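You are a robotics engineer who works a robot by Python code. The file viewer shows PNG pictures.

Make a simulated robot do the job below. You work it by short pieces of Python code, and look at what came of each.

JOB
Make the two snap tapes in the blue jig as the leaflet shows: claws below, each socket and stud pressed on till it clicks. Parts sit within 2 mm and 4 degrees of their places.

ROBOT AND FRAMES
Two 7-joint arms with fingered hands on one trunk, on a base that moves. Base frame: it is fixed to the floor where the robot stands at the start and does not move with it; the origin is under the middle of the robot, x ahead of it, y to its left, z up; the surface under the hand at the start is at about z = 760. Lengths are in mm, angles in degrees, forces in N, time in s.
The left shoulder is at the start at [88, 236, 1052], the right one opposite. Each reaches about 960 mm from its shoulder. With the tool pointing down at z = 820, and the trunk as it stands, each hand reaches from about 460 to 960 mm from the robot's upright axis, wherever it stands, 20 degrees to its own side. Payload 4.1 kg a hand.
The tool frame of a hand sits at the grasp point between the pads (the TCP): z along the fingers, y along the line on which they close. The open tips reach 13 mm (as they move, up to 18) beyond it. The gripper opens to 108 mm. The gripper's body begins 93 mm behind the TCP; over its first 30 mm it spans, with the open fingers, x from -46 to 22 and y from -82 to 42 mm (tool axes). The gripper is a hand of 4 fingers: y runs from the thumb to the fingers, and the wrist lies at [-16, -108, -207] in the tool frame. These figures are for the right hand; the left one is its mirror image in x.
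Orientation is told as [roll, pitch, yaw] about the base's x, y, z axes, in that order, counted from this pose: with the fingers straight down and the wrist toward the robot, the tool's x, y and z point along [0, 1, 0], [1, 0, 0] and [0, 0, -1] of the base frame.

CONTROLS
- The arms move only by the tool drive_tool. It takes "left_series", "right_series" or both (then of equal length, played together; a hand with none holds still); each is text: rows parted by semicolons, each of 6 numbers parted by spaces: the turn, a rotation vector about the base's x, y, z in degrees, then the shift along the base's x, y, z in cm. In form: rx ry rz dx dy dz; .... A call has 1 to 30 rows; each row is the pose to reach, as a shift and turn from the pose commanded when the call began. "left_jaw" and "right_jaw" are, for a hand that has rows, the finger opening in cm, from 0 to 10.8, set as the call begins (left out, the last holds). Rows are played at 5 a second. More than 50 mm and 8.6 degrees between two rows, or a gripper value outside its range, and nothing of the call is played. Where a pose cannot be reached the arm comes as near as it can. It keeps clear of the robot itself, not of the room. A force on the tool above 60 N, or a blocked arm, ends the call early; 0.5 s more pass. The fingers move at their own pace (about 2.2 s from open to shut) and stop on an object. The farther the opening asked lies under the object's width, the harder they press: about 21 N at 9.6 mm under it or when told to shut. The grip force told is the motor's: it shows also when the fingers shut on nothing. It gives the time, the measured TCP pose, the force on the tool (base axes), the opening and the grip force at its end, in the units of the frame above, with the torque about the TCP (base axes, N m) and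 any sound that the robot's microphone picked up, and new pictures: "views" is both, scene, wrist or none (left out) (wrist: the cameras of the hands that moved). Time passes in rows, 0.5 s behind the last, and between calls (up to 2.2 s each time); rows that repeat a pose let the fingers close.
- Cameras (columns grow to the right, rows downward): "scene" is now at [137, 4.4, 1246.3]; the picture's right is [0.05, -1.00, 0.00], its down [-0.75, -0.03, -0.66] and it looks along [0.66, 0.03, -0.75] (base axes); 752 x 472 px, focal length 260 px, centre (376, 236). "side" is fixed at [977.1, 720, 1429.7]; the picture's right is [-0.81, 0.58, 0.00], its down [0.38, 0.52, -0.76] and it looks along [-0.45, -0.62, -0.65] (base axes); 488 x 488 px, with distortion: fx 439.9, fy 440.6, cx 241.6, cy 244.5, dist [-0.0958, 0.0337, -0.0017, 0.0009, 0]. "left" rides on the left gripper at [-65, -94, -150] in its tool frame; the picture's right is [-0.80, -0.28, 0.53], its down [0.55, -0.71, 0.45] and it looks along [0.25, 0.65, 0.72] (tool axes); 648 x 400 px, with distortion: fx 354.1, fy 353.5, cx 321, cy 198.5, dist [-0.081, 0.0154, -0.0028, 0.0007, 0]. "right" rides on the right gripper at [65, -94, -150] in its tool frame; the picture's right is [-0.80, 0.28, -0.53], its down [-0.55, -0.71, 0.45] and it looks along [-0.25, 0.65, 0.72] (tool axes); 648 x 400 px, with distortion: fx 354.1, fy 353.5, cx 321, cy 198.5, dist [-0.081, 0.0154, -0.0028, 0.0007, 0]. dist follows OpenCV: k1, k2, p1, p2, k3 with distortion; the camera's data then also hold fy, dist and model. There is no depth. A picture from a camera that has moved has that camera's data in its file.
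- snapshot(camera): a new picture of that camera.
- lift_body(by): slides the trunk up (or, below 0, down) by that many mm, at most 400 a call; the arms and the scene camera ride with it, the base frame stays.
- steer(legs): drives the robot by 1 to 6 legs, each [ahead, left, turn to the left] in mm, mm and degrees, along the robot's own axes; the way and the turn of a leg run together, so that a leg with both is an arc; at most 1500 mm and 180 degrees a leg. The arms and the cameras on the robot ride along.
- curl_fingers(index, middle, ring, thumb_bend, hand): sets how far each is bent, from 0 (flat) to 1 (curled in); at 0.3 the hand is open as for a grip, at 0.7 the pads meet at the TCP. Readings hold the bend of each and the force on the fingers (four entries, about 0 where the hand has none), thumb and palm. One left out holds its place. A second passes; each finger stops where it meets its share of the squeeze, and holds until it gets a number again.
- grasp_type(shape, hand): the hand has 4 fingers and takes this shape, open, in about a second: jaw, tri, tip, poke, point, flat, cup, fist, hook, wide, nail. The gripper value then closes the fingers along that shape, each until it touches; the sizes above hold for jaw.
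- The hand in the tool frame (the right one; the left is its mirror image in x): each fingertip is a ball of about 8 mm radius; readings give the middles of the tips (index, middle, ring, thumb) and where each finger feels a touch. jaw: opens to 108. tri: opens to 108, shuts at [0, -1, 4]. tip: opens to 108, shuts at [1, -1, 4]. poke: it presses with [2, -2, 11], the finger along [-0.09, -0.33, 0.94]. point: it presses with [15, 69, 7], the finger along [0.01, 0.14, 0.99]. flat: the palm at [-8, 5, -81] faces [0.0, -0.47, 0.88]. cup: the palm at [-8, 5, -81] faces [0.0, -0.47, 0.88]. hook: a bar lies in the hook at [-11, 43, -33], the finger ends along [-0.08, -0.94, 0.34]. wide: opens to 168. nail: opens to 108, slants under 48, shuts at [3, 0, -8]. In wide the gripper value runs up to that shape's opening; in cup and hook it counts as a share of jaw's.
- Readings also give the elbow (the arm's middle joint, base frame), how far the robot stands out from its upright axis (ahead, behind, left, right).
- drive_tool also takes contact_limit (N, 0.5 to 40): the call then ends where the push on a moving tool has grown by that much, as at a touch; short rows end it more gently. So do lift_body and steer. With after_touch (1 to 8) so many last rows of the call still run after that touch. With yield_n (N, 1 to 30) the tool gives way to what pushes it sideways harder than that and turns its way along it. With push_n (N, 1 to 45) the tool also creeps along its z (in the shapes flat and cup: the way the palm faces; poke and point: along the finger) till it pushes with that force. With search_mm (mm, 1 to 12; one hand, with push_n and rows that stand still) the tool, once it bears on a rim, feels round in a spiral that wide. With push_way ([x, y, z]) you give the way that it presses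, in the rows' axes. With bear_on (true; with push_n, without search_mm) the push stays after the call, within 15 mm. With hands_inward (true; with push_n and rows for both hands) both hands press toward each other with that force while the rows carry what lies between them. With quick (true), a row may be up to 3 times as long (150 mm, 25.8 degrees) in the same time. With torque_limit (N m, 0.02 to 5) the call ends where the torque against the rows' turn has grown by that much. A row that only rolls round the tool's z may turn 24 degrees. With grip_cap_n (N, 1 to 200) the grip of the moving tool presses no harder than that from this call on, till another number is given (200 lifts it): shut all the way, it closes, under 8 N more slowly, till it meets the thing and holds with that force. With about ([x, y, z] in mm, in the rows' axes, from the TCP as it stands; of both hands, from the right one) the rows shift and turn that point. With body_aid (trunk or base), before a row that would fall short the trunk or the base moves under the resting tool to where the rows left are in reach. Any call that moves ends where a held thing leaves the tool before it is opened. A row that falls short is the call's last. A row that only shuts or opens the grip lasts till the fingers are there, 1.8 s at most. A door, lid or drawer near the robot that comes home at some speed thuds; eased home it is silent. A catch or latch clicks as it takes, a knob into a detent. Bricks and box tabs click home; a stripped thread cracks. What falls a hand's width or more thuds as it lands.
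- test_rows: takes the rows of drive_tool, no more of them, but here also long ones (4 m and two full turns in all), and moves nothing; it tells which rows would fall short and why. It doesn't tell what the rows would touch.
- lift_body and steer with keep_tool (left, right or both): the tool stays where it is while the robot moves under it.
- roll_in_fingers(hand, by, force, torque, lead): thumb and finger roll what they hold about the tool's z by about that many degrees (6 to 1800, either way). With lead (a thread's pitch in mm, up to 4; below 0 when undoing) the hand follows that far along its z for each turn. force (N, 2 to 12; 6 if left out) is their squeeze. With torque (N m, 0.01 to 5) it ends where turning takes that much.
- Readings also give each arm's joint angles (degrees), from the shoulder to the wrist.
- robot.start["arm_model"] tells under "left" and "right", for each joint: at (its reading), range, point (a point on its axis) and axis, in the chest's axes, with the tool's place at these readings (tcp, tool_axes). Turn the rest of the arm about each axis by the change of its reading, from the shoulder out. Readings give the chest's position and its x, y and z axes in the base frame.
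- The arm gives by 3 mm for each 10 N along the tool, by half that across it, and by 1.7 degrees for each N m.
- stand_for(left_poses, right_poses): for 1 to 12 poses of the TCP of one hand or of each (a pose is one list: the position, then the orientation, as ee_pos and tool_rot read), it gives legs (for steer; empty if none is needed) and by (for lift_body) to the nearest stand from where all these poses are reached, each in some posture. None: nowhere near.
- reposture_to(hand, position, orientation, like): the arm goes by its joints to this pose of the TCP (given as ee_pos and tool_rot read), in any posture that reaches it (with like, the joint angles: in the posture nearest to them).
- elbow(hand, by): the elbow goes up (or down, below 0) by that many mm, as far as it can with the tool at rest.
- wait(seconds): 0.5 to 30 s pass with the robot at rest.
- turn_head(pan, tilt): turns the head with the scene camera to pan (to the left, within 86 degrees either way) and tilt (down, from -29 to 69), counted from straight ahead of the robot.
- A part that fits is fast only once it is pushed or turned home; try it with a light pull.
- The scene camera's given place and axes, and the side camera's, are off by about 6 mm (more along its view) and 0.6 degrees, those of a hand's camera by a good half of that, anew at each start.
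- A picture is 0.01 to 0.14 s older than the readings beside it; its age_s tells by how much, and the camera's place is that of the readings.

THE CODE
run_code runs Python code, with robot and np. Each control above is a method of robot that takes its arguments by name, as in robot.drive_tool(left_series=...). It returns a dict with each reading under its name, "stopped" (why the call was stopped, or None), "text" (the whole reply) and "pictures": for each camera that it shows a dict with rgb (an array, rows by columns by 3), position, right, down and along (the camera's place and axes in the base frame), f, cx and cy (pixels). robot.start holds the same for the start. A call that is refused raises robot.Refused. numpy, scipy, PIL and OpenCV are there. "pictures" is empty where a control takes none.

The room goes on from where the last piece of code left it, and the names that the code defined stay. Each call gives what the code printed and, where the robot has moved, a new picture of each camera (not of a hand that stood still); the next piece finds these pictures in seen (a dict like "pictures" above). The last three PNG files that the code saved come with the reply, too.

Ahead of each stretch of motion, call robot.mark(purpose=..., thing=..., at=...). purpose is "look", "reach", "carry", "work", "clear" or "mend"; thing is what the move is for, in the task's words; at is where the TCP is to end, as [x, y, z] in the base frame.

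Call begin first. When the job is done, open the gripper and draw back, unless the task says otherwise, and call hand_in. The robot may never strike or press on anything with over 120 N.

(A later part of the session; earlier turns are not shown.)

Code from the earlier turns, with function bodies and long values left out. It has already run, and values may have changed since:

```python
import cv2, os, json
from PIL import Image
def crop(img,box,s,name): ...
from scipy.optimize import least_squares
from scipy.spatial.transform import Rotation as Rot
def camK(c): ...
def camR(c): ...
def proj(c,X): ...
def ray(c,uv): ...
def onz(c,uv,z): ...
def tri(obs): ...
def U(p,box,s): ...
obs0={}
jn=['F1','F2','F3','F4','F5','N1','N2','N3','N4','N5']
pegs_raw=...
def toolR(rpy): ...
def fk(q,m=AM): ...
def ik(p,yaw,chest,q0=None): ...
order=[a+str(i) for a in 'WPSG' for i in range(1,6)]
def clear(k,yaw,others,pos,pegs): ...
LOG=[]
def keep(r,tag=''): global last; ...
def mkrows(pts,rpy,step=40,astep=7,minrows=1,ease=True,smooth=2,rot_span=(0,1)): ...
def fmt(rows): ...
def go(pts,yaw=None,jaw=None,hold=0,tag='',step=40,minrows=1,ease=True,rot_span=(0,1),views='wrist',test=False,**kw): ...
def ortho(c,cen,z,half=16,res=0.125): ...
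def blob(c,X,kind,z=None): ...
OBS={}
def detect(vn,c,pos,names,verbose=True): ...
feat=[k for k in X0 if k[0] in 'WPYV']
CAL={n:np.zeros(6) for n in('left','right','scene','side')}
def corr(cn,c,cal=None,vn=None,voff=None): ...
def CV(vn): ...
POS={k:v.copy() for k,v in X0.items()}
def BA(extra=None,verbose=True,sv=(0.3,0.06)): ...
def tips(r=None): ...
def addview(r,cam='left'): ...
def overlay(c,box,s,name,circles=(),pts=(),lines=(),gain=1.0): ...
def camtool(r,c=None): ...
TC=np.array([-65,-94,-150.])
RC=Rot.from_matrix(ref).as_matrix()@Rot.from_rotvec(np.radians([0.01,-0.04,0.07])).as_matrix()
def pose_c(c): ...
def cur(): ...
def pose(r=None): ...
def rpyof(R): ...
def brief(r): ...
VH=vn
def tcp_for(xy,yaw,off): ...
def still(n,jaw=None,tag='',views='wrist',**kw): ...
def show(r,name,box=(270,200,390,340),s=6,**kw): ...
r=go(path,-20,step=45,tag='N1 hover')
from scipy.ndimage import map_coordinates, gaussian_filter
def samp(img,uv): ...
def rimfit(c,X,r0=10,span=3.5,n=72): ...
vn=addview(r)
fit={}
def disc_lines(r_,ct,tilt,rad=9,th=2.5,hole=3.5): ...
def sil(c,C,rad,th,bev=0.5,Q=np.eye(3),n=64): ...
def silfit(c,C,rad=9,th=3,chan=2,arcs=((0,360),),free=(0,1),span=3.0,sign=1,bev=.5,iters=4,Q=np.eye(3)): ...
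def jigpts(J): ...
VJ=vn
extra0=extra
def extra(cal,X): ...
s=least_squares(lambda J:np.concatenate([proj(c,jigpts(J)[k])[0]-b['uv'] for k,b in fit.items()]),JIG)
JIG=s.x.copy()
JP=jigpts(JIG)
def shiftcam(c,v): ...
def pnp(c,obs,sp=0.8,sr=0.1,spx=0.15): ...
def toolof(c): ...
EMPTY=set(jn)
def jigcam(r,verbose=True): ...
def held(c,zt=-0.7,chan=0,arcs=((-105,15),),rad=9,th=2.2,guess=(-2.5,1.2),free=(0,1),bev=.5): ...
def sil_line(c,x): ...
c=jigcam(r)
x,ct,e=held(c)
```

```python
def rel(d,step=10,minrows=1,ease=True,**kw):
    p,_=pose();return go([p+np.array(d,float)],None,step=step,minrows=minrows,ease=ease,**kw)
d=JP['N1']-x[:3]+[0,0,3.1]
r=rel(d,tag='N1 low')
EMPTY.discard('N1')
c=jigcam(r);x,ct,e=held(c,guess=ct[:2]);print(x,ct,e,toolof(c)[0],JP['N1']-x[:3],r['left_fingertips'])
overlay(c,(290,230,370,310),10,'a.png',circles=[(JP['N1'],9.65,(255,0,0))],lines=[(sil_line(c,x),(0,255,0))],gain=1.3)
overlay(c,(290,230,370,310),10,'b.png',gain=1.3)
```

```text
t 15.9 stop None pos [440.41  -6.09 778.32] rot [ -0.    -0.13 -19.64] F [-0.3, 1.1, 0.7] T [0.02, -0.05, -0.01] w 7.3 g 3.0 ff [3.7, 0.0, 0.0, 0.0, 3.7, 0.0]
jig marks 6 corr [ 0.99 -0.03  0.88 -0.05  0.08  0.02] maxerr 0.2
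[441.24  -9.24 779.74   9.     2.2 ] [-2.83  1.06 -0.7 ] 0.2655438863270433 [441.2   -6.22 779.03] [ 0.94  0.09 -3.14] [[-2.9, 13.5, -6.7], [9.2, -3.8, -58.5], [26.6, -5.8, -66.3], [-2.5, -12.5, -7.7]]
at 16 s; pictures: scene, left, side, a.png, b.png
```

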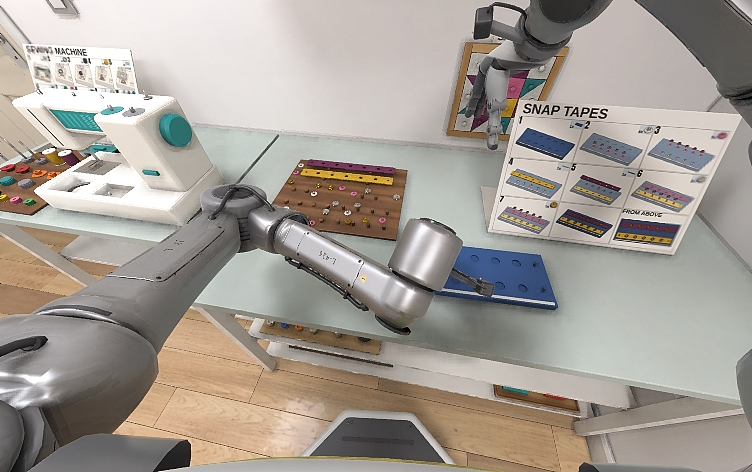

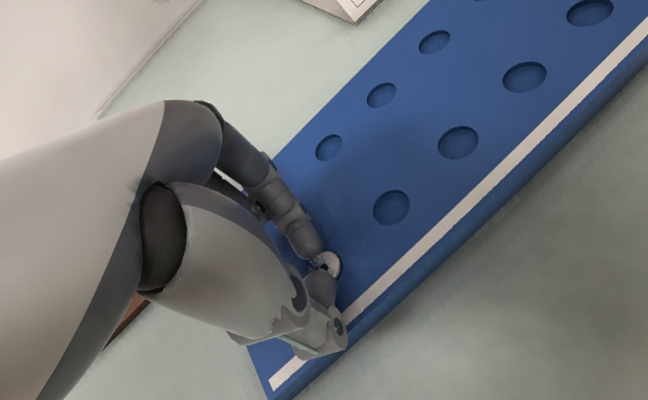

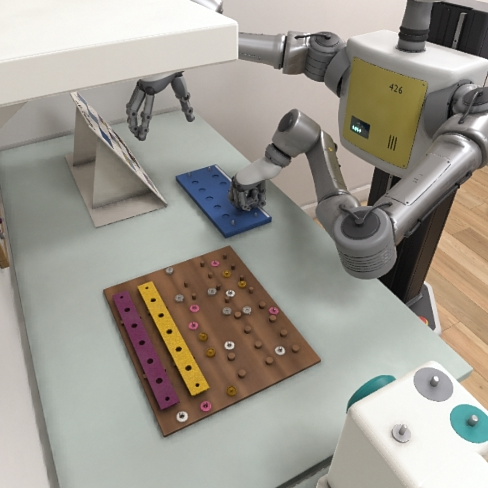

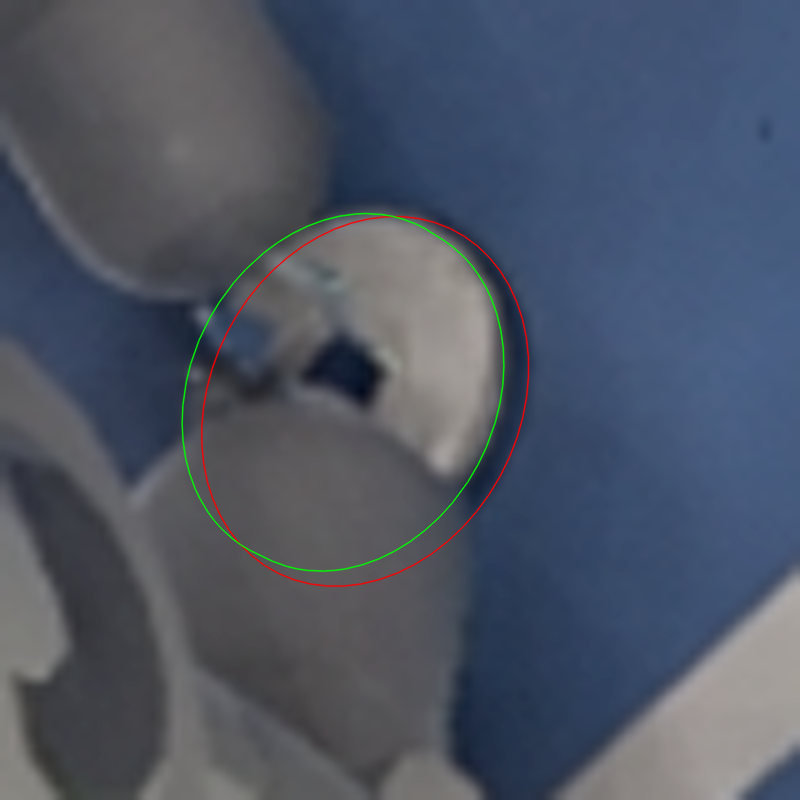

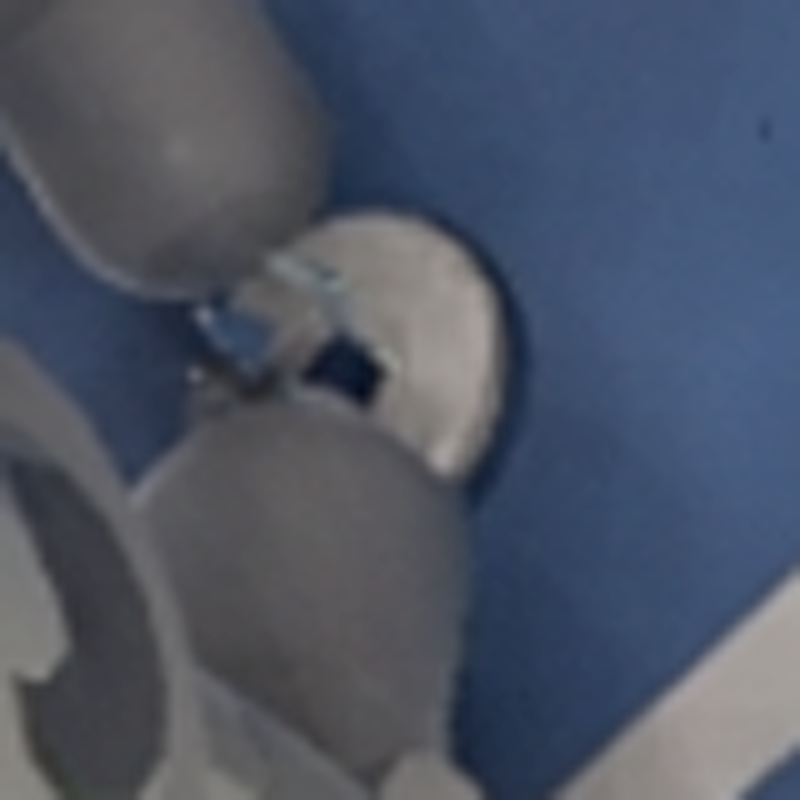

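```python
d=JP['N1']-x[:3]+[0,0,0.8]
r=rel(d,minrows=2,hold=1,tag='N1 touch')
c=jigcam(r);x,ct,e=held(c,guess=ct[:2]);print(x,ct,e,toolof(c)[0],JP['N1']-x[:3],r['left_fingertips'])
a=overlay(c,(295,240,355,300),10,None,circles=[(JP['N1'],9.65,(255,0,0))],lines=[(sil_line(c,x),(0,255,0))],gain=1.3)
b=overlay(c,(295,240,355,300),10,None,gain=1.3);Image.fromarray(np.hstack([a,b])).save('a.png')
```

```text
t 17.0 stop None pos [441.66  -5.89 777.3 ] rot [ -0.26  -0.18 -19.6 ] F [-2.2, -0.9, 4.9] T [-0.05, 0.0, -0.04] w 8.5 g 5.6 ff [8.0, 0.0, 0.0, 0.0, 7.8, 0.1]
jig marks 6 corr [ 0.71 -0.49  0.83  0.07  0.06 -0.06] maxerr 0.17
[441.61  -9.   778.77   9.     2.2 ] [-2.75  0.29 -0.7 ] 0.21695505333482287 [442.26  -6.32 778.06] [ 0.57 -0.15 -2.18] [[-3.4, 13.2, -8.6], [9.2, -3.8, -58.5], [26.6, -5.8, -66.3], [-0.6, -13.1, -7.4]]
at 17 s; pictures: scene, side, a.png
```

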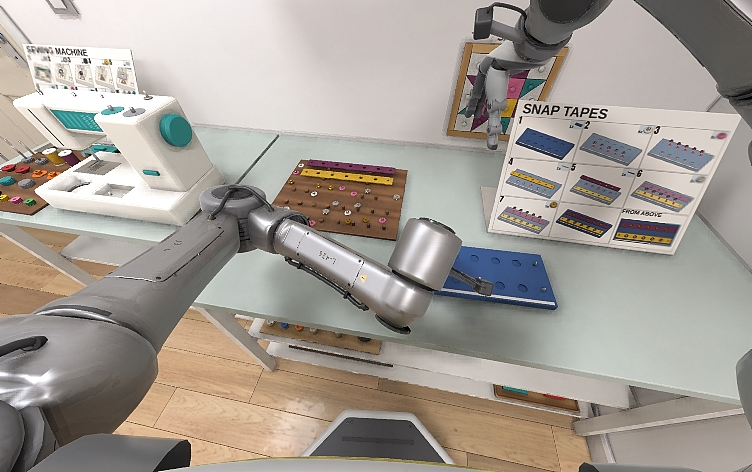

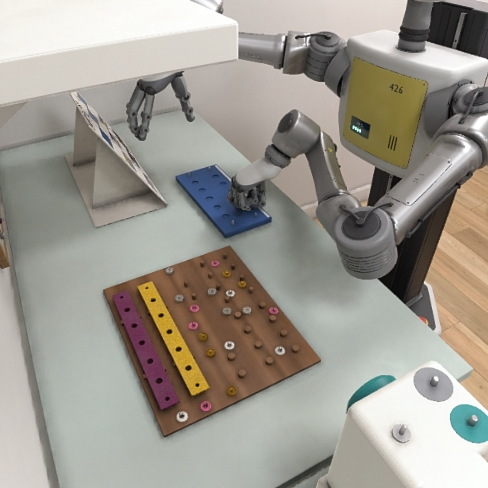

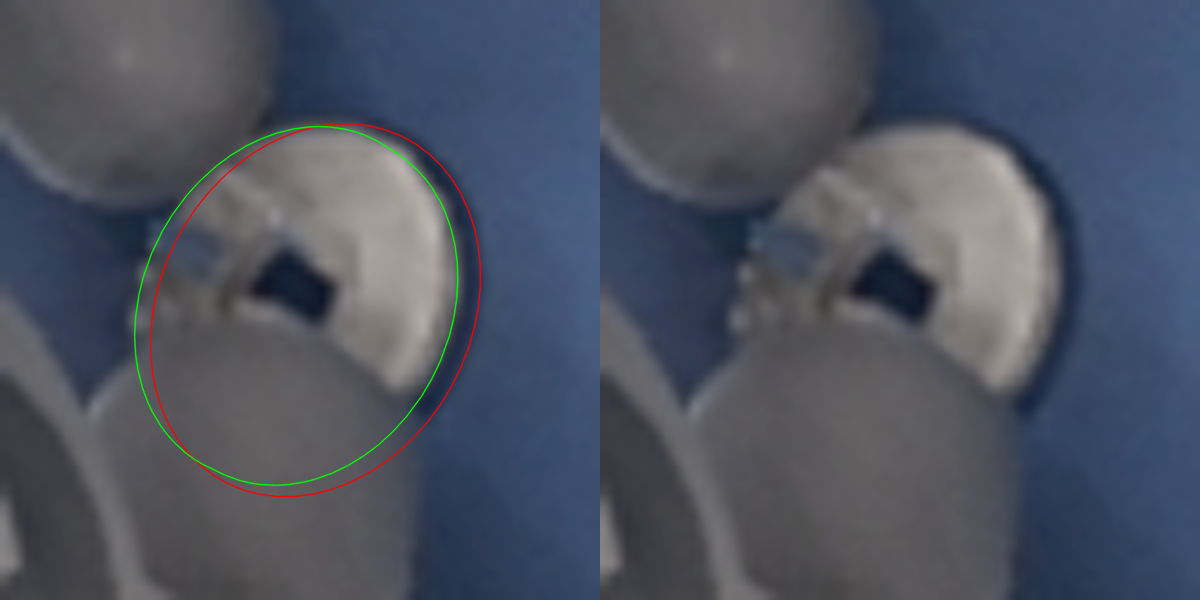

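```python
p,_=pose()
robot.mark(purpose='clear',thing='white claw',at=list(p+[0,0,1]))
r=rel([0,0,1.2],minrows=2,hold=1,jaw=28,tag='N1 open')
c=jigcam(r);print(r['left_fingertips'])
x,e=silfit(c,JP['N1']+[0,0,-1],9,2.2,0,((-105,15),));print(x,x[:3]-JP['N1'])
a=overlay(c,(295,240,355,300),10,None,circles=[(JP['N1'],9.65,(255,0,0))],gain=1.3)
b=overlay(c,(295,240,355,300),10,None,gain=1.3);Image.fromarray(np.hstack([a,b])).save('a.png')
```

```text
t 19.8 stop None pos [442.48  -5.57 775.86] rot [ -0.07  -0.2  -19.56] F [-0.8, 0.9, 1.5] T [0.0, -0.01, 0.0] w 26.4 g 0.0 ff [1.4, 0.1, 0.0, 0.0, 0.1, 0.1]
jig marks 6 corr [ 0.67 -0.16  1.84  0.02  0.1  -0.01] maxerr 0.13
[[-2.1, 20.9, -8.3], [9.2, -4.4, -54.9], [27.4, -7.3, -62.0], [-1.8, -18.4, -10.2]]
[442.64  -8.35 775.6    9.     2.2 ] [ 0.45  0.81 -1.  ]
at 20 s; pictures: scene, left, side, a.png
```

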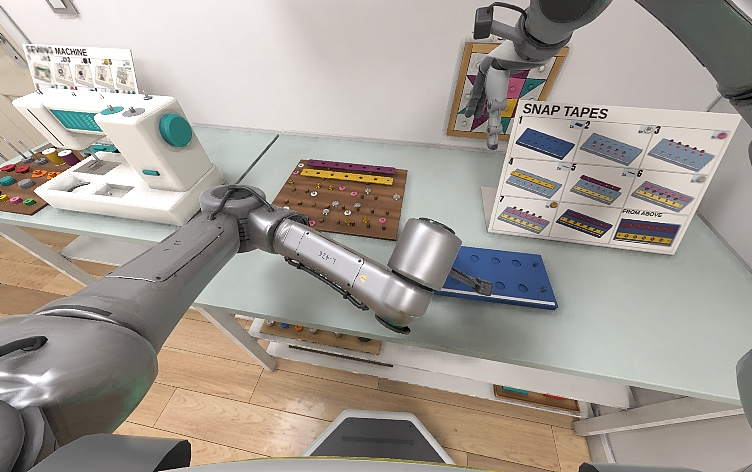

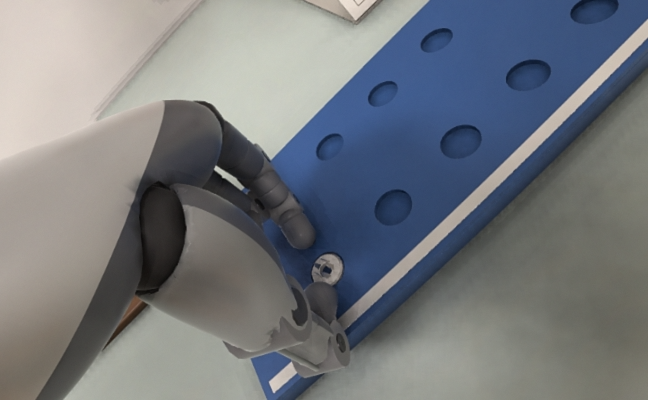

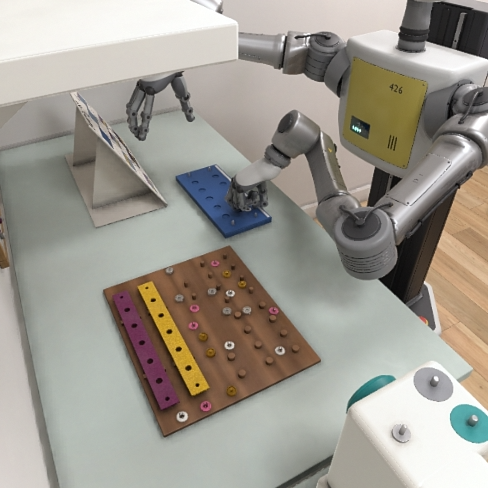

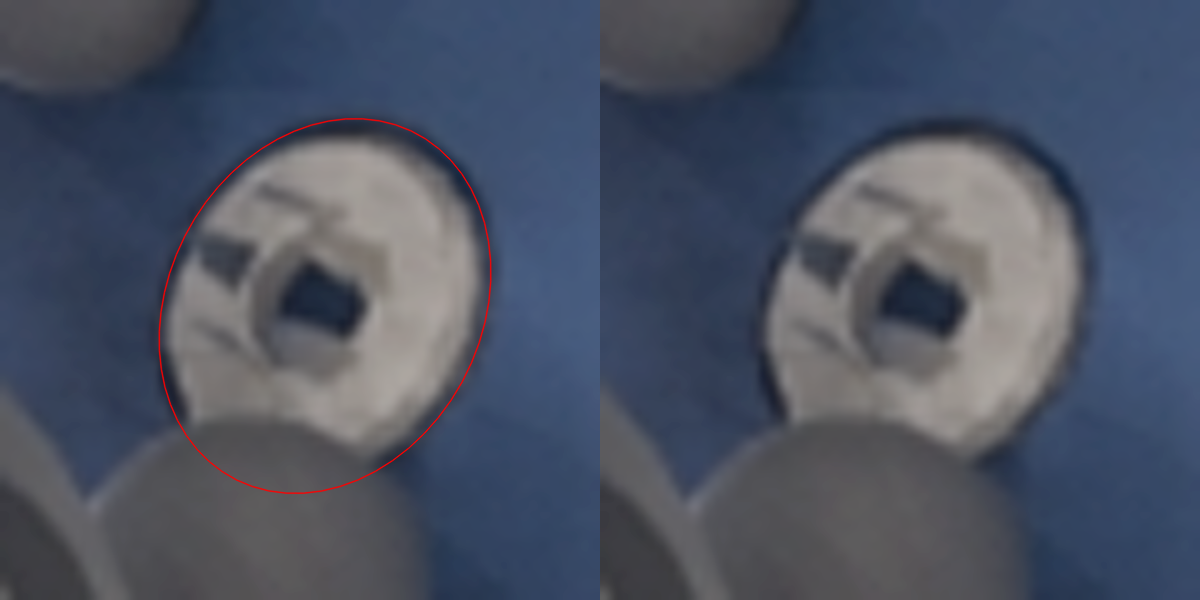

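```python
pegs=[]
for a,b,c_ in pegs_raw:
    X,res=tri([(CV('s0'),U(a,(210,145),7)),(CV('d0'),U(c_,(90,230),5))]+([(CV('l0'),U(b,(315,45),3.5))] if b[0]<1200 else []))
    pegs.append(X)
pegs=np.array(pegs);print(pegs[:,2])
for k in order:
    if k[0] in 'SG':
        o=obs0[k];POS[k]=tri([(CV('s0'),o['scene']),(CV('d0'),o['side']),(CV('l0'),o['left'])])[0];print(k,POS[k])
# top view from the first hand picture
o,GX,GY=ortho(CV('l0'),[690,235],772,(125,195),0.28);o=o.copy()
px=lambda p:(int((GY[0,0]-p[1])/.28),int((GX[0,0]-p[0])/.28))
for p in pegs: cv2.circle(o,px(p),int((6 if p[1]>240 else 4.7)/.28),(0,255,0),1)
for k in order: cv2.putText(o,k,px(POS[k]+[10,5,0]),0,.6,(255,255,0),2)
Image.fromarray(o).save('a.png')
def clear2(k,yaw,others,w,off=(-2,0)):
    R=toolR([0,0,yaw]);c=np.r_[tcp_for(POS[k],yaw,off),768]
    ob=[(p[:2],6 if p[1]>240 else 4.7,6.5 if p[1]>240 else 10.5) for p in pegs]
    for o in others:
        ob+=[(POS[o][:2],9,2.3),(POS[o][:2],4.3,8)] if o[0] in 'WP' else [(POS[o][:2],9,6)]
    if k[0] in 'WP':
        for t in 'YV':
            a,b=POS[t+'0'][:2],POS[t+'6'][:2]
            ob+=[(a+(b-a)*s,14,11) for s in np.linspace(-.02,1.02,50)]
    m=1e9
    for s,x,sl in ((1,-2.1,.5),(-1,-0.7,.8)):
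        for h in (8,12,16,20):
            f=(c+R@[x,s*(w/2+7.7+sl*(h-8)),0])[:2]
            for p,rr,hh in ob:
                dr=max(np.linalg.norm(f-p)-rr,0);dz=max(h-hh,0)
                m=min(m,np.hypot(dr,dz)-8)
    return m
yaws=list(range(-80,41,10));print('  ',np.array(yaws,float))
np.set_printoptions(precision=1)
for k in order:
    oth=[o for o in order if o!=k and o!='W5' and 'WPSG'.index(o[0])>='WPSG'.index(k[0])]
    print(k,np.array([clear2(k,y,oth,19 if k[0] in 'WP' else 24) for y in yaws]))
np.set_printoptions(precision=2)
```

```text
[771.13 771.61 771.9  771.44 774.54 774.07 773.7  773.67 771.29 770.97 771.57 771.55 774.43 773.45 773.82 774.45 771.72 771.24 774.76 774.16]
S1 [674.11 237.8  772.25]
S2 [640.98 259.05 773.03]
S3 [668.97 176.15 771.66]
S4 [732.85 152.82 771.45]
S5 [710.19  68.71 770.4 ]
G1 [766.55 387.17 771.55]
G2 [752.68 301.02 770.82]
G3 [744.54 263.18 770.43]
G4 [606.46 194.93 771.68]
G5 [615.14 150.15 771.94]
   [-80. -70. -60. -50. -40. -30. -20. -10.   0.  10.  20.  30.  40.]
W1 [-7.  -7.  -6.2 -3.8 -0.8  2.5  5.7  7.5  7.5  8.5  8.5  7.7  7.9]
W2 [ 1.4  4.4  7.4 10.2  7.6  5.3  3.7  3.1  3.5  4.8  3.3  0.5 -2.1]
W3 [ 8.7  5.7  2.8  0.2 -1.9 -3.  -2.8 -1.5  0.7  0.1  0.3  1.5  3.6]
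W4 [-0.1 -1.5 -1.4  0.1  2.7  3.8  5.   2.4 -0.2 -3.2 -6.1 -8.  -8. ]
W5 [11.4 14.2 10.7  8.3  7.3  7.9 10.1 10.1  7.   4.9  3.4  0.9 -0.5]
P1 [-5.7 -3.1  0.   3.3  6.4  9.4 12.3 12.2 11.6  9.9  6.9  3.6  0.1]
P2 [-0.3  0.6  2.4  5.   7.7  6.4  5.4  5.   5.1  5.7  7.1  8.9 10.4]
P3 [ 6.3  6.4  7.1  8.8 11.1 13.9 16.8 17.3 14.4 11.4  7.9  4.4  1.1]
P4 [-3.6 -4.9 -4.9 -3.6 -1.3  1.4  4.3  5.4  2.5 -0.5 -3.3 -5.6 -6.5]
P5 [ 6.8  7.   3.7  0.7 -1.8 -3.2 -2.9 -1.2 -1.8 -3.3 -3.  -1.1  1.8]
S1 [-4.9 -6.5 -6.5 -6.5 -6.  -3.   0.3  3.7  6.7 10.   6.3  2.3 -1.4]
S2 [12.5  9.5  6.4  3.2 -0.1 -3.4 -6.2 -6.5 -6.5 -6.5 -5.  -1.8  1.5]
S3 [ 2.6  1.6  2.5  5.1  4.1  1.2 -1.7 -4.6 -7.4 -8.  -8.  -6.8 -4. ]
S4 [12.3  8.9  4.9  1.  -2.5 -4.9 -5.1 -3.   0.4  4.3  7.6  4.8  3.5]
S5 [18.8 19.4 21.5 24.9 29.  33.4 32.3 32.7 34.5 37.5 41.4 42.5 38.7]
G1 [22.5 25.7 28.6 25.5 22.2 18.8 15.3 11.7  8.1  5.   2.8  2.   2.6]
G2 [ 4.8  6.2  3.7  2.4  2.6  4.2  6.9 10.3 13.8 17.2 17.2 13.7 10.2]
G3 [ 3.3  6.   9.4 12.6 16.  19.5 22.8 25.9 22.7 19.4 16.  12.6  9.3]
G4 [-6.6 -6.5 -3.9 -0.1  3.3  6.7 10.1  9.3  6.7  3.9  1.  -2.  -5. ]
G5 [ 3.6  0.4 -1.1 -0.8  1.4  1.1  1.4  1.6 -1.9 -5.5 -7.8 -8.  -6.2]
at 20 s; pictures: a.png
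```

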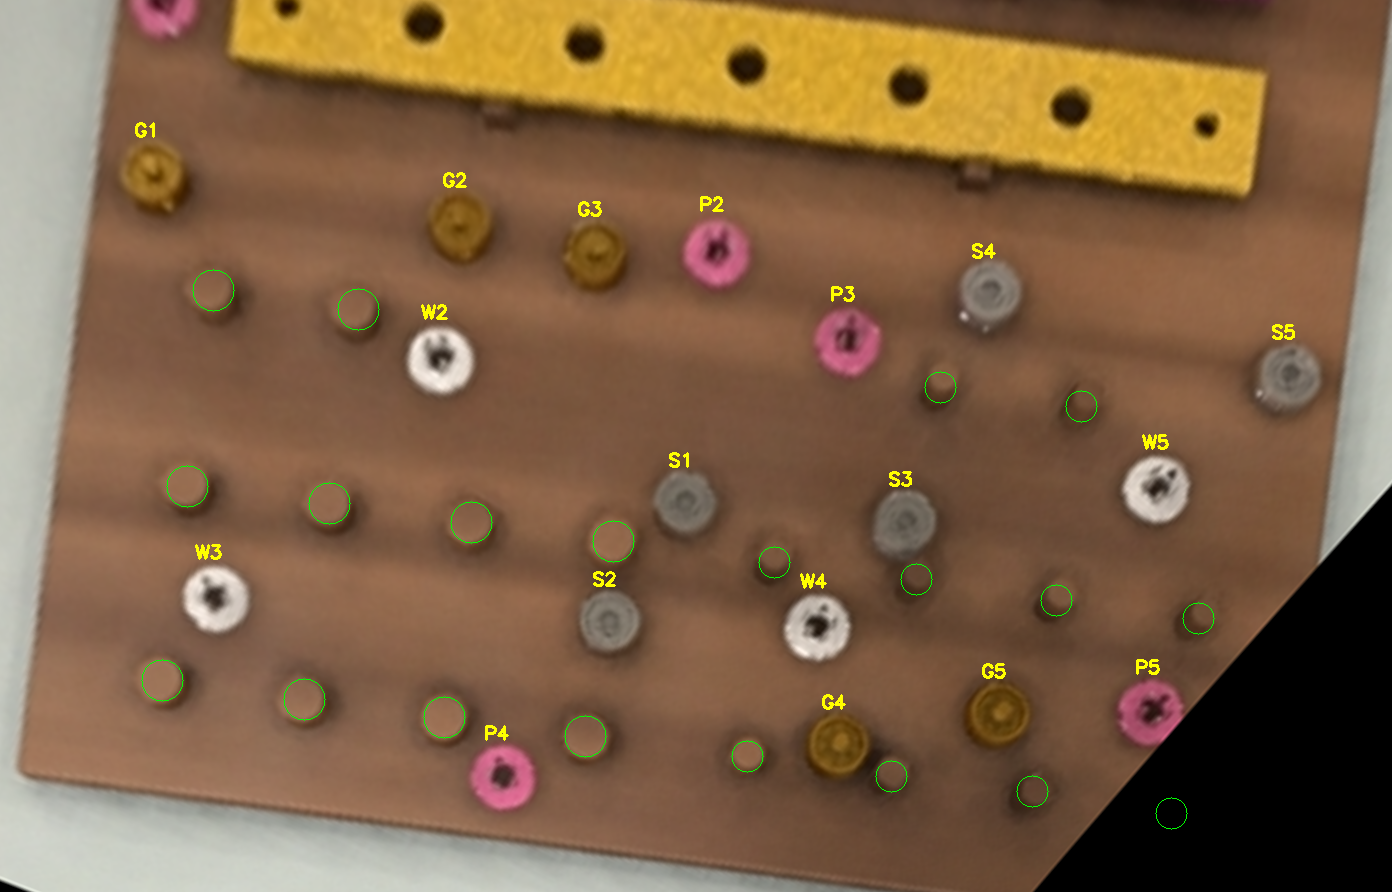

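```python
def J2W(p):
    p=np.atleast_2d(np.array(p,float));a=np.radians(JIG[3])
    Q=np.array([[np.cos(a),-np.sin(a),0],[np.sin(a),np.cos(a),0],[0,0,1]])
    return JIG[:3]+p@Q.T
def W2J(p):
    a=np.radians(JIG[3]);Q=np.array([[np.cos(a),-np.sin(a),0],[np.sin(a),np.cos(a),0],[0,0,1]])
    return (np.array(p)-JIG[:3])@Q
def jortho(c,z=0,xr=(-75,75),yr=(-160,160),res=.23):
    gx=np.arange(xr[1],xr[0],-res);gy=np.arange(yr[1],yr[0],-res);GX,GY=np.meshgrid(gx,gy,indexing='ij')
    W=J2W(np.c_[GX.ravel(),GY.ravel(),np.full(GX.size,z)]);uv=proj(c,W).astype(np.float32)
    Xc=(W-c['position'])@camR(c).T;bad=(Xc[:,2]<=0)|(np.hypot(Xc[:,0],Xc[:,1])>1.3*Xc[:,2]);uv[bad]=-10
    return cv2.remap(c['rgb'],uv[:,0].reshape(GX.shape),uv[:,1].reshape(GX.shape),cv2.INTER_CUBIC),gx,gy
rJ=[r_ for t_,r_ in LOG if t_=='N1 hover'][0]
EMPTY.add('N1');cJ=jigcam(rJ);EMPTY.discard('N1')
o,gx,gy=jortho(cJ);o2=jortho(CV('s1'))[0]
Image.fromarray(np.vstack([o,o2])).save('a.png')
f=o.astype(float)
for y in (100,60,20,-20,-60,-90):
    j=np.argmin(abs(gy-y));pr=gaussian_filter(f[:,j-8:j+8,0].mean(1),1.5);d=np.gradient(pr)
    lo_=(gx<-45)&(gx>-61);hi_=(gx>50)&(gx<70)
    print(y,'stripe',gx[lo_][d[lo_].argmax()].round(2),gx[lo_][d[lo_].argmin()].round(2),'far',gx[hi_][d[hi_].argmin()].round(2))
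```

```text
jig marks 9 corr [ 0.09 -0.05  0.25  0.11  0.01  0.04] maxerr 0.15
100 stripe -55.64 -60.93 far 60.74
60 stripe -55.64 -60.93 far 64.88
20 stripe -55.64 -60.93 far 64.88
-20 stripe -55.64 -60.93 far 64.88
-60 stripe -55.64 -60.93 far 64.88
-90 stripe -55.64 -59.55 far 64.88
at 20 s; pictures: a.png
```

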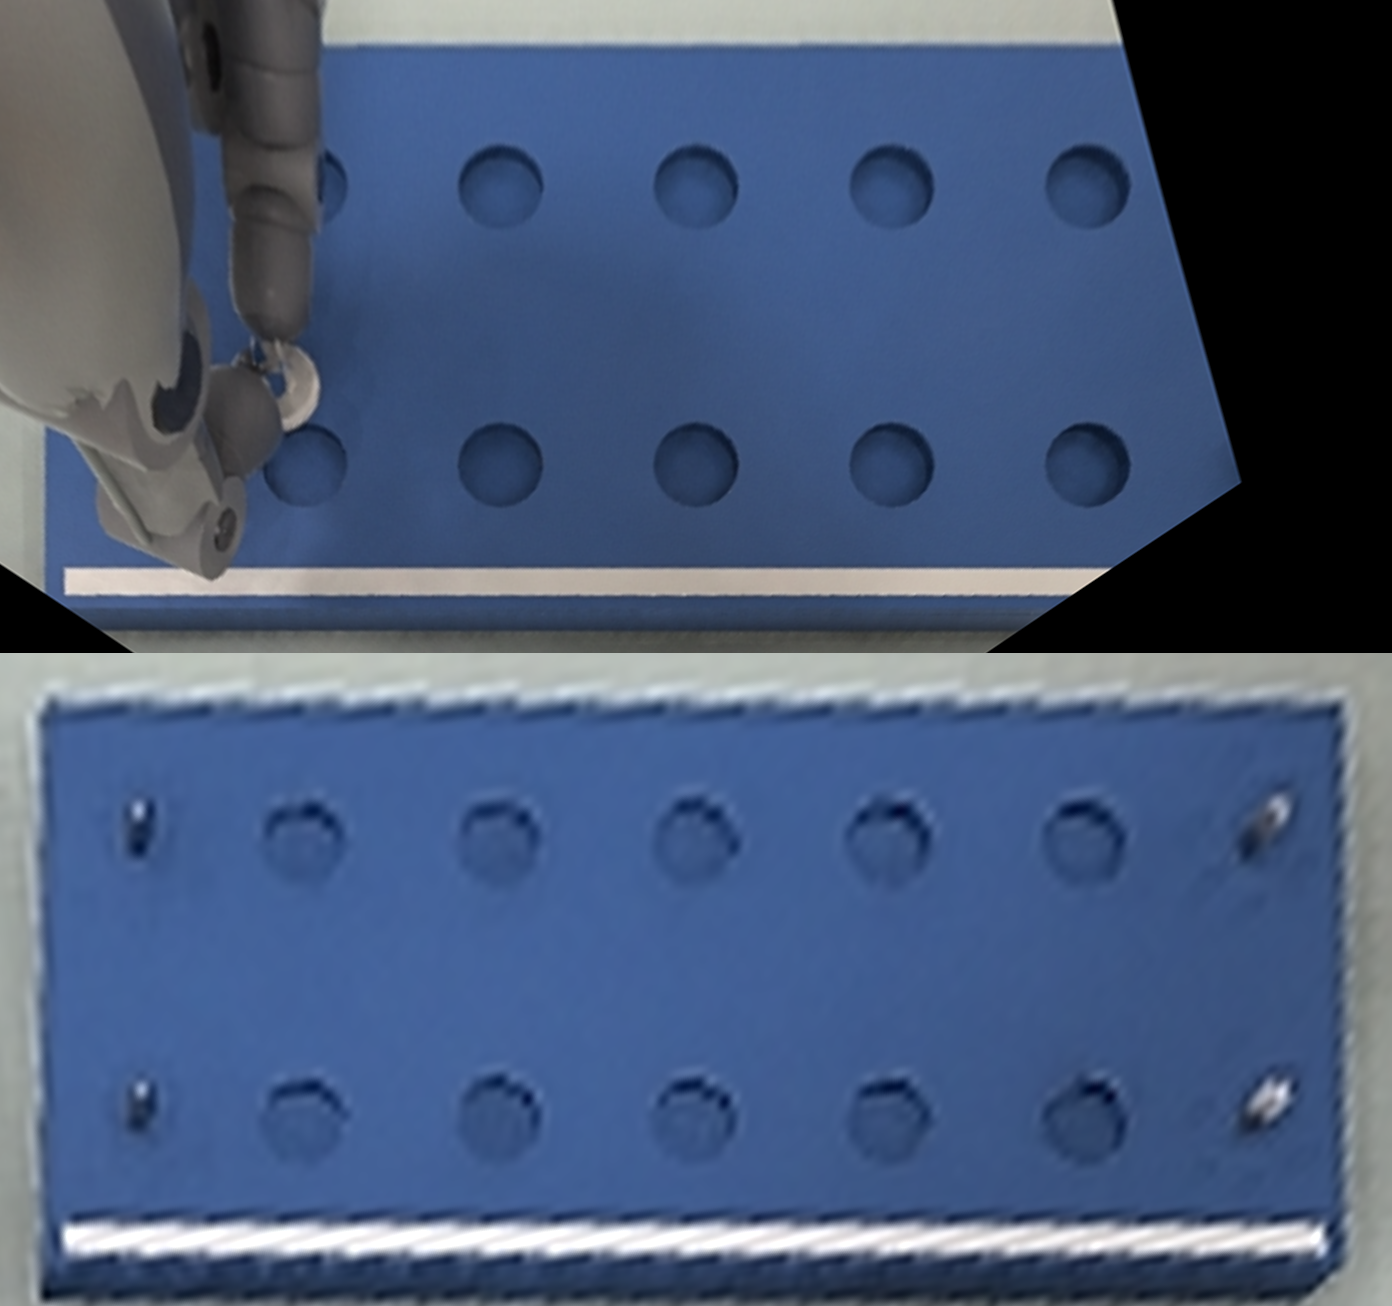

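```python
HM=np.zeros((400,648),np.uint8)
cv2.fillPoly(HM,[np.array([(0,150),(150,92),(210,92),(285,160),(330,225),(352,255),(352,300),(362,360),(335,392),(290,395),(215,365),(140,305),(75,400),(0,400)])],1)
EDG={'far':(0,64.9,+1),'sin':(0,-55.6,-1),'sout':(0,-61.9,+1),'left':(1,149.8,+1),'right':(1,-149.8,-1),'sl':(1,145.1,-1),'sr':(1,-145.1,+1)}
def edgeobs(c,span=2.5,names=None):
    out=[];rgb=c['rgb'].astype(float);Rr=rgb[...,0];bl=(rgb[...,2]-rgb[...,0])/(rgb[...,2]+10)
    for nm,(ax,v,sg) in EDG.items():
        if names and nm not in names: continue
        ts={'far':np.arange(-140,141,10),'sin':np.arange(-140,141,10),'sout':np.arange(-140,141,10),'left':np.arange(-55,56,5),'right':np.arange(-55,56,5),'sl':np.array([-57.5,-58.7,-60]),'sr':np.array([-57.5,-58.7,-60])}[nm]
        ss=np.arange(-span,span+.01,.05)
        for t in ts:
            offs=np.linspace(-2.5,2.5,7) if len(ts)>3 else np.array([-.4,0,.4])
            Q=np.zeros((len(offs),len(ss),3));Q[...,ax]=v+sg*ss[None,:];Q[...,1-ax]=t+offs[:,None]
            W=J2W(Q.reshape(-1,3));Xc=(W-c['position'])@camR(c).T
            if (np.hypot(Xc[:,0],Xc[:,1])>1.2*Xc[:,2]).any():continue
            uv=proj(c,W).reshape(len(offs),len(ss),2)
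            if uv[...,0].min()<2 or uv[...,0].max()>645 or uv[...,1].min()<2 or uv[...,1].max()>397:continue
            if samp(HM.astype(float),uv).max()>0:continue
            pr=gaussian_filter(samp(Rr,uv).mean(0),4,mode='nearest');b=samp(bl,uv).mean(0)
            d=np.gradient(pr);j=d.argmax()
            if j<6 or j>len(ss)-7 or b[:5].mean()<.25 or b[-5:].mean()>.15 or pr[-1]-pr[0]<25:continue
            q=np.zeros(3);q[ax]=v+sg*ss[j];q[1-ax]=t
            out.append((nm,proj(c,J2W(q))[0],q[ax]))
    return out
def jigcam(r,verbose=True,ret=False):
    c=corr('left',r['pictures']['left']) if 'pictures' in r else r;v=np.zeros(6)
    for it in range(2):
        c1=shiftcam(c,v);obs=[]
        for k in EMPTY:
            b=rimfit(c1,JP[k],r0=9.65,span=2.5)
            if b and abs(b['r']-9.65)<.3 and b['n']>45: obs.append((JP[k],b['uv']))
        eo=edgeobs(c1,span=2.8 if it==0 else 2)
        euv=np.array([e[1] for e in eo]);eax=np.array([EDG[e[0]][0] for e in eo]);ev=np.array([EDG[e[0]][1] for e in eo])
        cnt={n:sum(e[0]==n for e in eo) for n in EDG};ew=np.array([0.12*np.sqrt(cnt[e[0]]/2+.5) for e in eo])
        def f(v):
            c2=shiftcam(c,v);res=[v[:3]/.9,v[3:]/.1]
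            if obs: res.append(((proj(c2,[o[0] for o in obs])-np.array([o[1] for o in obs]))/.15).ravel())
            if eo: res.append((W2J(onz(c2,euv,JIG[2]))[np.arange(len(eo)),eax]-ev)/ew)
            return np.concatenate(res)
        v=least_squares(f,v,loss='soft_l1',f_scale=2).x
    c2=shiftcam(c,v)
    if verbose:
        er=W2J(onz(c2,euv,JIG[2]))[np.arange(len(eo)),eax]-ev
        print('jig: pockets',len(obs),'corr',v,{n:(cnt[n],round(float(np.median([e_ for e_,o in zip(er,eo) if o[0]==n])),2)) for n in EDG if cnt[n]})
    return c2
for t_,r_ in LOG[-4:]:
    c=jigcam(r_);print(t_,toolof(c)[0])
```

```text
jig: pockets 8 corr [ 0.02 -0.09  0.22  0.12 -0.01  0.04] {'far': (17, 0.0), 'sin': (18, 0.0), 'sout': (17, 0.09)}
N1 hover [442.79  -5.8  800.56]
jig: pockets 6 corr [ 0.98 -0.08  0.95 -0.03  0.09  0.02] {'far': (13, 0.05), 'sin': (17, 0.0), 'sout': (16, 0.1)}
N1 low [441.15  -6.21 779.09]
jig: pockets 6 corr [ 0.67 -0.51  0.86  0.08  0.06 -0.06] {'far': (13, -0.0), 'sin': (17, 0.0), 'sout': (16, 0.1)}
N1 touch [442.23  -6.31 778.1 ]
jig: pockets 6 corr [ 0.71 -0.19  1.94  0.04  0.13 -0.02] {'far': (13, 0.05), 'sin': (17, -0.0), 'sout': (16, 0.09)}
N1 open [442.88  -5.69 777.59]
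at 20 s; pictures: none, as the robot has not moved
```

```python
EDG['sout']=(0,-61.8,1)
ONB=set(feat)|{k for k in order};ONB.discard('W5')
def boardcam(r,verbose=True):
    c=corr('left',r['pictures']['left']);obs=[];nm=[]
    for k in sorted(ONB):
        if k[0] in 'SG':continue
        uv=proj(c,POS[k])[0];Xc=(POS[k]-c['position'])@camR(c).T
        if not(15<uv[0]<633 and 15<uv[1]<385) or np.hypot(*Xc[:2])>1.2*Xc[2]:continue
        kind=k[0] if k[0] in 'WP' else 'H'
        b=blob(c,POS[k],kind)
        if b is None:continue
        dn=18 if kind!='H' else (6.3 if k[1] in '06' else 10.5)
        if abs(b['d']-dn)<1.2 and not b['touch'] and b['ax'].max()/b['ax'].min()<1.2 and np.linalg.norm(b['p']-POS[k])<3.5 and b['con']>30:
            obs.append((POS[k],b['uv']));nm.append(k)
    if not obs: print('no board marks');return c
    c2,v,e=pnp(c,obs,spx=.3)
    if verbose:print('board marks',nm,'corr',v,'maxerr',round(e,2))
    return c2
OFFC=(-2.2,0.3)
def to_pick(k,yaw,w,thing,zh=784,zt=815,off=OFFC):
    p,_=pose();t=tcp_for(POS[k],yaw,off)
    robot.mark(purpose='reach',thing=thing,at=[*t,768])
    u=(t-p[:2])/np.linalg.norm(t-p[:2])
    path=[[*p[:2],p[2]+22],[*(p[:2]+u*35),zt+5],[*(t-u*35),zt],[*t,zh+16],[*t,zh]]
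    tr=go(path,yaw,test=True,step=45,rot_span=(.1,.85))['text']
    if not tr.startswith('every'): print(tr);raise RuntimeError('reach')
    return go(path,yaw,jaw=w,step=45,rot_span=(.1,.85),tag=k+' hover')
def aim_claw(r,k,off=OFFC,w=19):
    c=boardcam(r);p,R=toolof(c)
    x,e=silfit(c,POS[k],9,2.2,2,((-110,20),(150,200)))
    d=np.r_[x[:2]-(p+R@np.r_[off,0])[:2],767.7-p[2]]
    print('disc-map',x[:3]-POS[k],'fit',round(e,2),'d',d,'tcp',p)
    T_=p+np.array(r['left_fingertips'])@R.T
    overlay(c,(240,190,440,380),5,'a.png',circles=[(q,6 if q[1]>240 else 4.7,(0,255,255)) for q in pegs if np.linalg.norm(q[:2]-p[:2])<60]+[(np.r_[T_[i][:2]+d[:2],772],8,(255,255,0)) for i in (0,3)],lines=[(sil_line(c,x),(0,255,0))],gain=1.2)
    return d
r=to_pick('W4',-22,19,'white claw');d=aim_claw(r,'W4');print(r['left_fingertips'])
```

```text
t 22.4 stop None pos [640.19 204.22 784.42] rot [ -0.16  -0.06 -22.  ] F [-0.2, 0.8, 1.1] T [0.03, 0.0, -0.01] w 19.3 g 0.1 ff [0.1, 0.0, 0.0, 0.1, 0.0, 0.1]
board marks ['P5', 'V5', 'V6', 'W2', 'W4', 'Y5', 'Y6'] corr [ 1.01  0.44  0.7   0.03 -0.03 -0.11] maxerr 0.39
disc-map [-0.16  0.19  0.  ] fit 0.32 d [ -0.68  -1.5  -17.48] tcp [641.32 204.51 785.18]
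[[-2.8, 17.3, -6.5], [8.6, -3.4, -51.5], [26.9, -8.5, -60.5], [-0.9, -17.5, -9.4]]
at 22 s; pictures: scene, left, side, a.png
```

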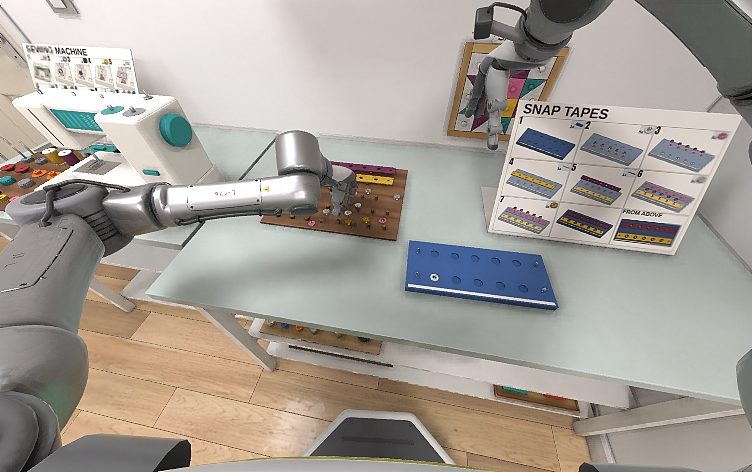

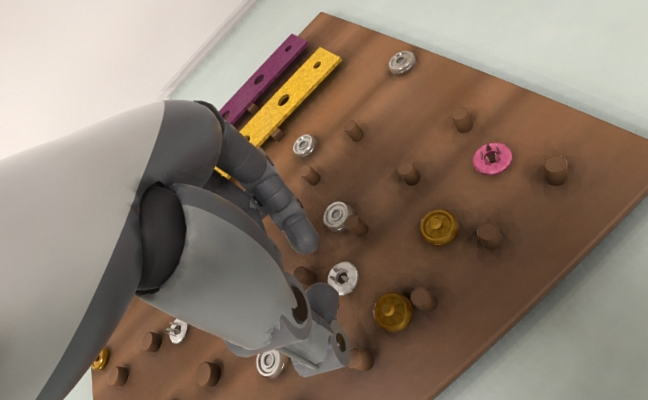

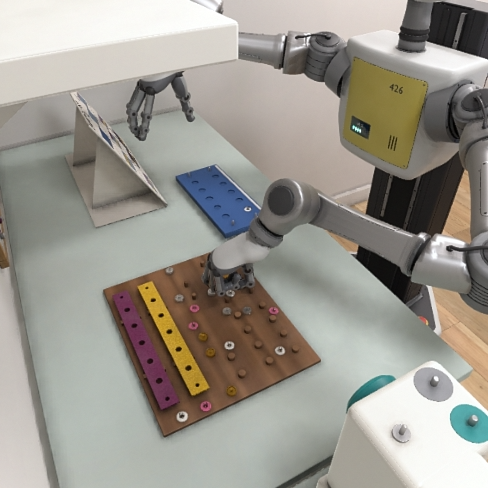

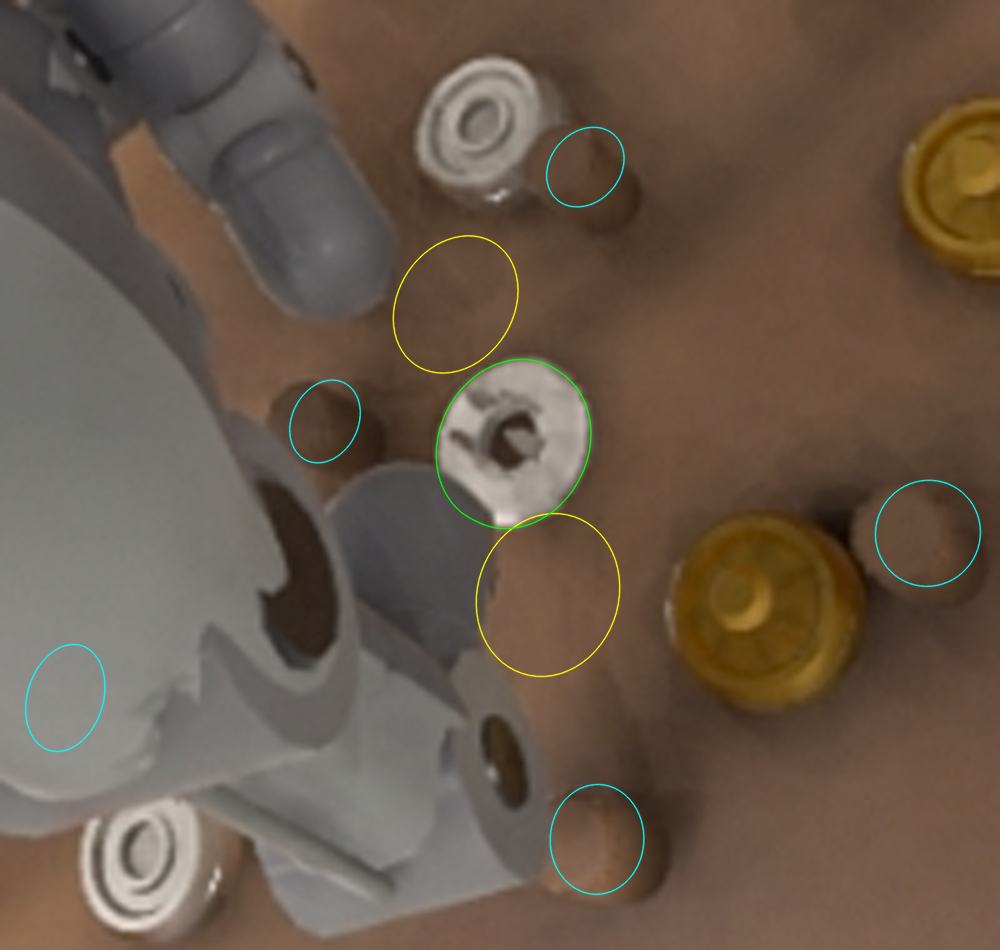

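```python
def land(d,r0,tag,nstill=3,gap=4.0):
    ft=np.array(r0['left_fingertips']);dz=d[2]+(max(ft[0,2],ft[3,2])+8.1)+gap
    rows=[np.r_[0,0,0,np.array([d[0]*min(1,s*1.6),d[1]*min(1,s*1.6),dz*s])/10] for s in (.42,.8,1)]
    rows+=[rows[-1]]*nstill
    r=keep(robot.drive_tool(left_series=fmt(rows),push_n=3,views='wrist'),tag);brief(r);return r
r=land(d,r,'W4 land');print(r['left_fingertips']);show(r,'a.png')
c=boardcam(r);print(toolof(c)[0])
```

```text
t 23.9 stop None pos [640.26 202.14 772.06] rot [ -0.12   0.19 -22.06] F [0.9, 0.9, 2.9] T [0.06, 0.07, -0.01] w 19.4 g 0.0 ff [0.0, 0.1, 0.1, 0.1, 2.8, 0.1]
[[-2.8, 17.3, -6.5], [8.6, -3.4, -51.5], [26.9, -8.5, -60.5], [-0.9, -17.5, -9.4]]
board marks ['P5', 'V6', 'W2', 'W4', 'Y5', 'Y6'] corr [ 0.4   0.96 -0.22  0.01  0.05 -0.1 ] maxerr 0.5
[640.59 202.93 771.75]
at 24 s; pictures: scene, left, side, a.png
```

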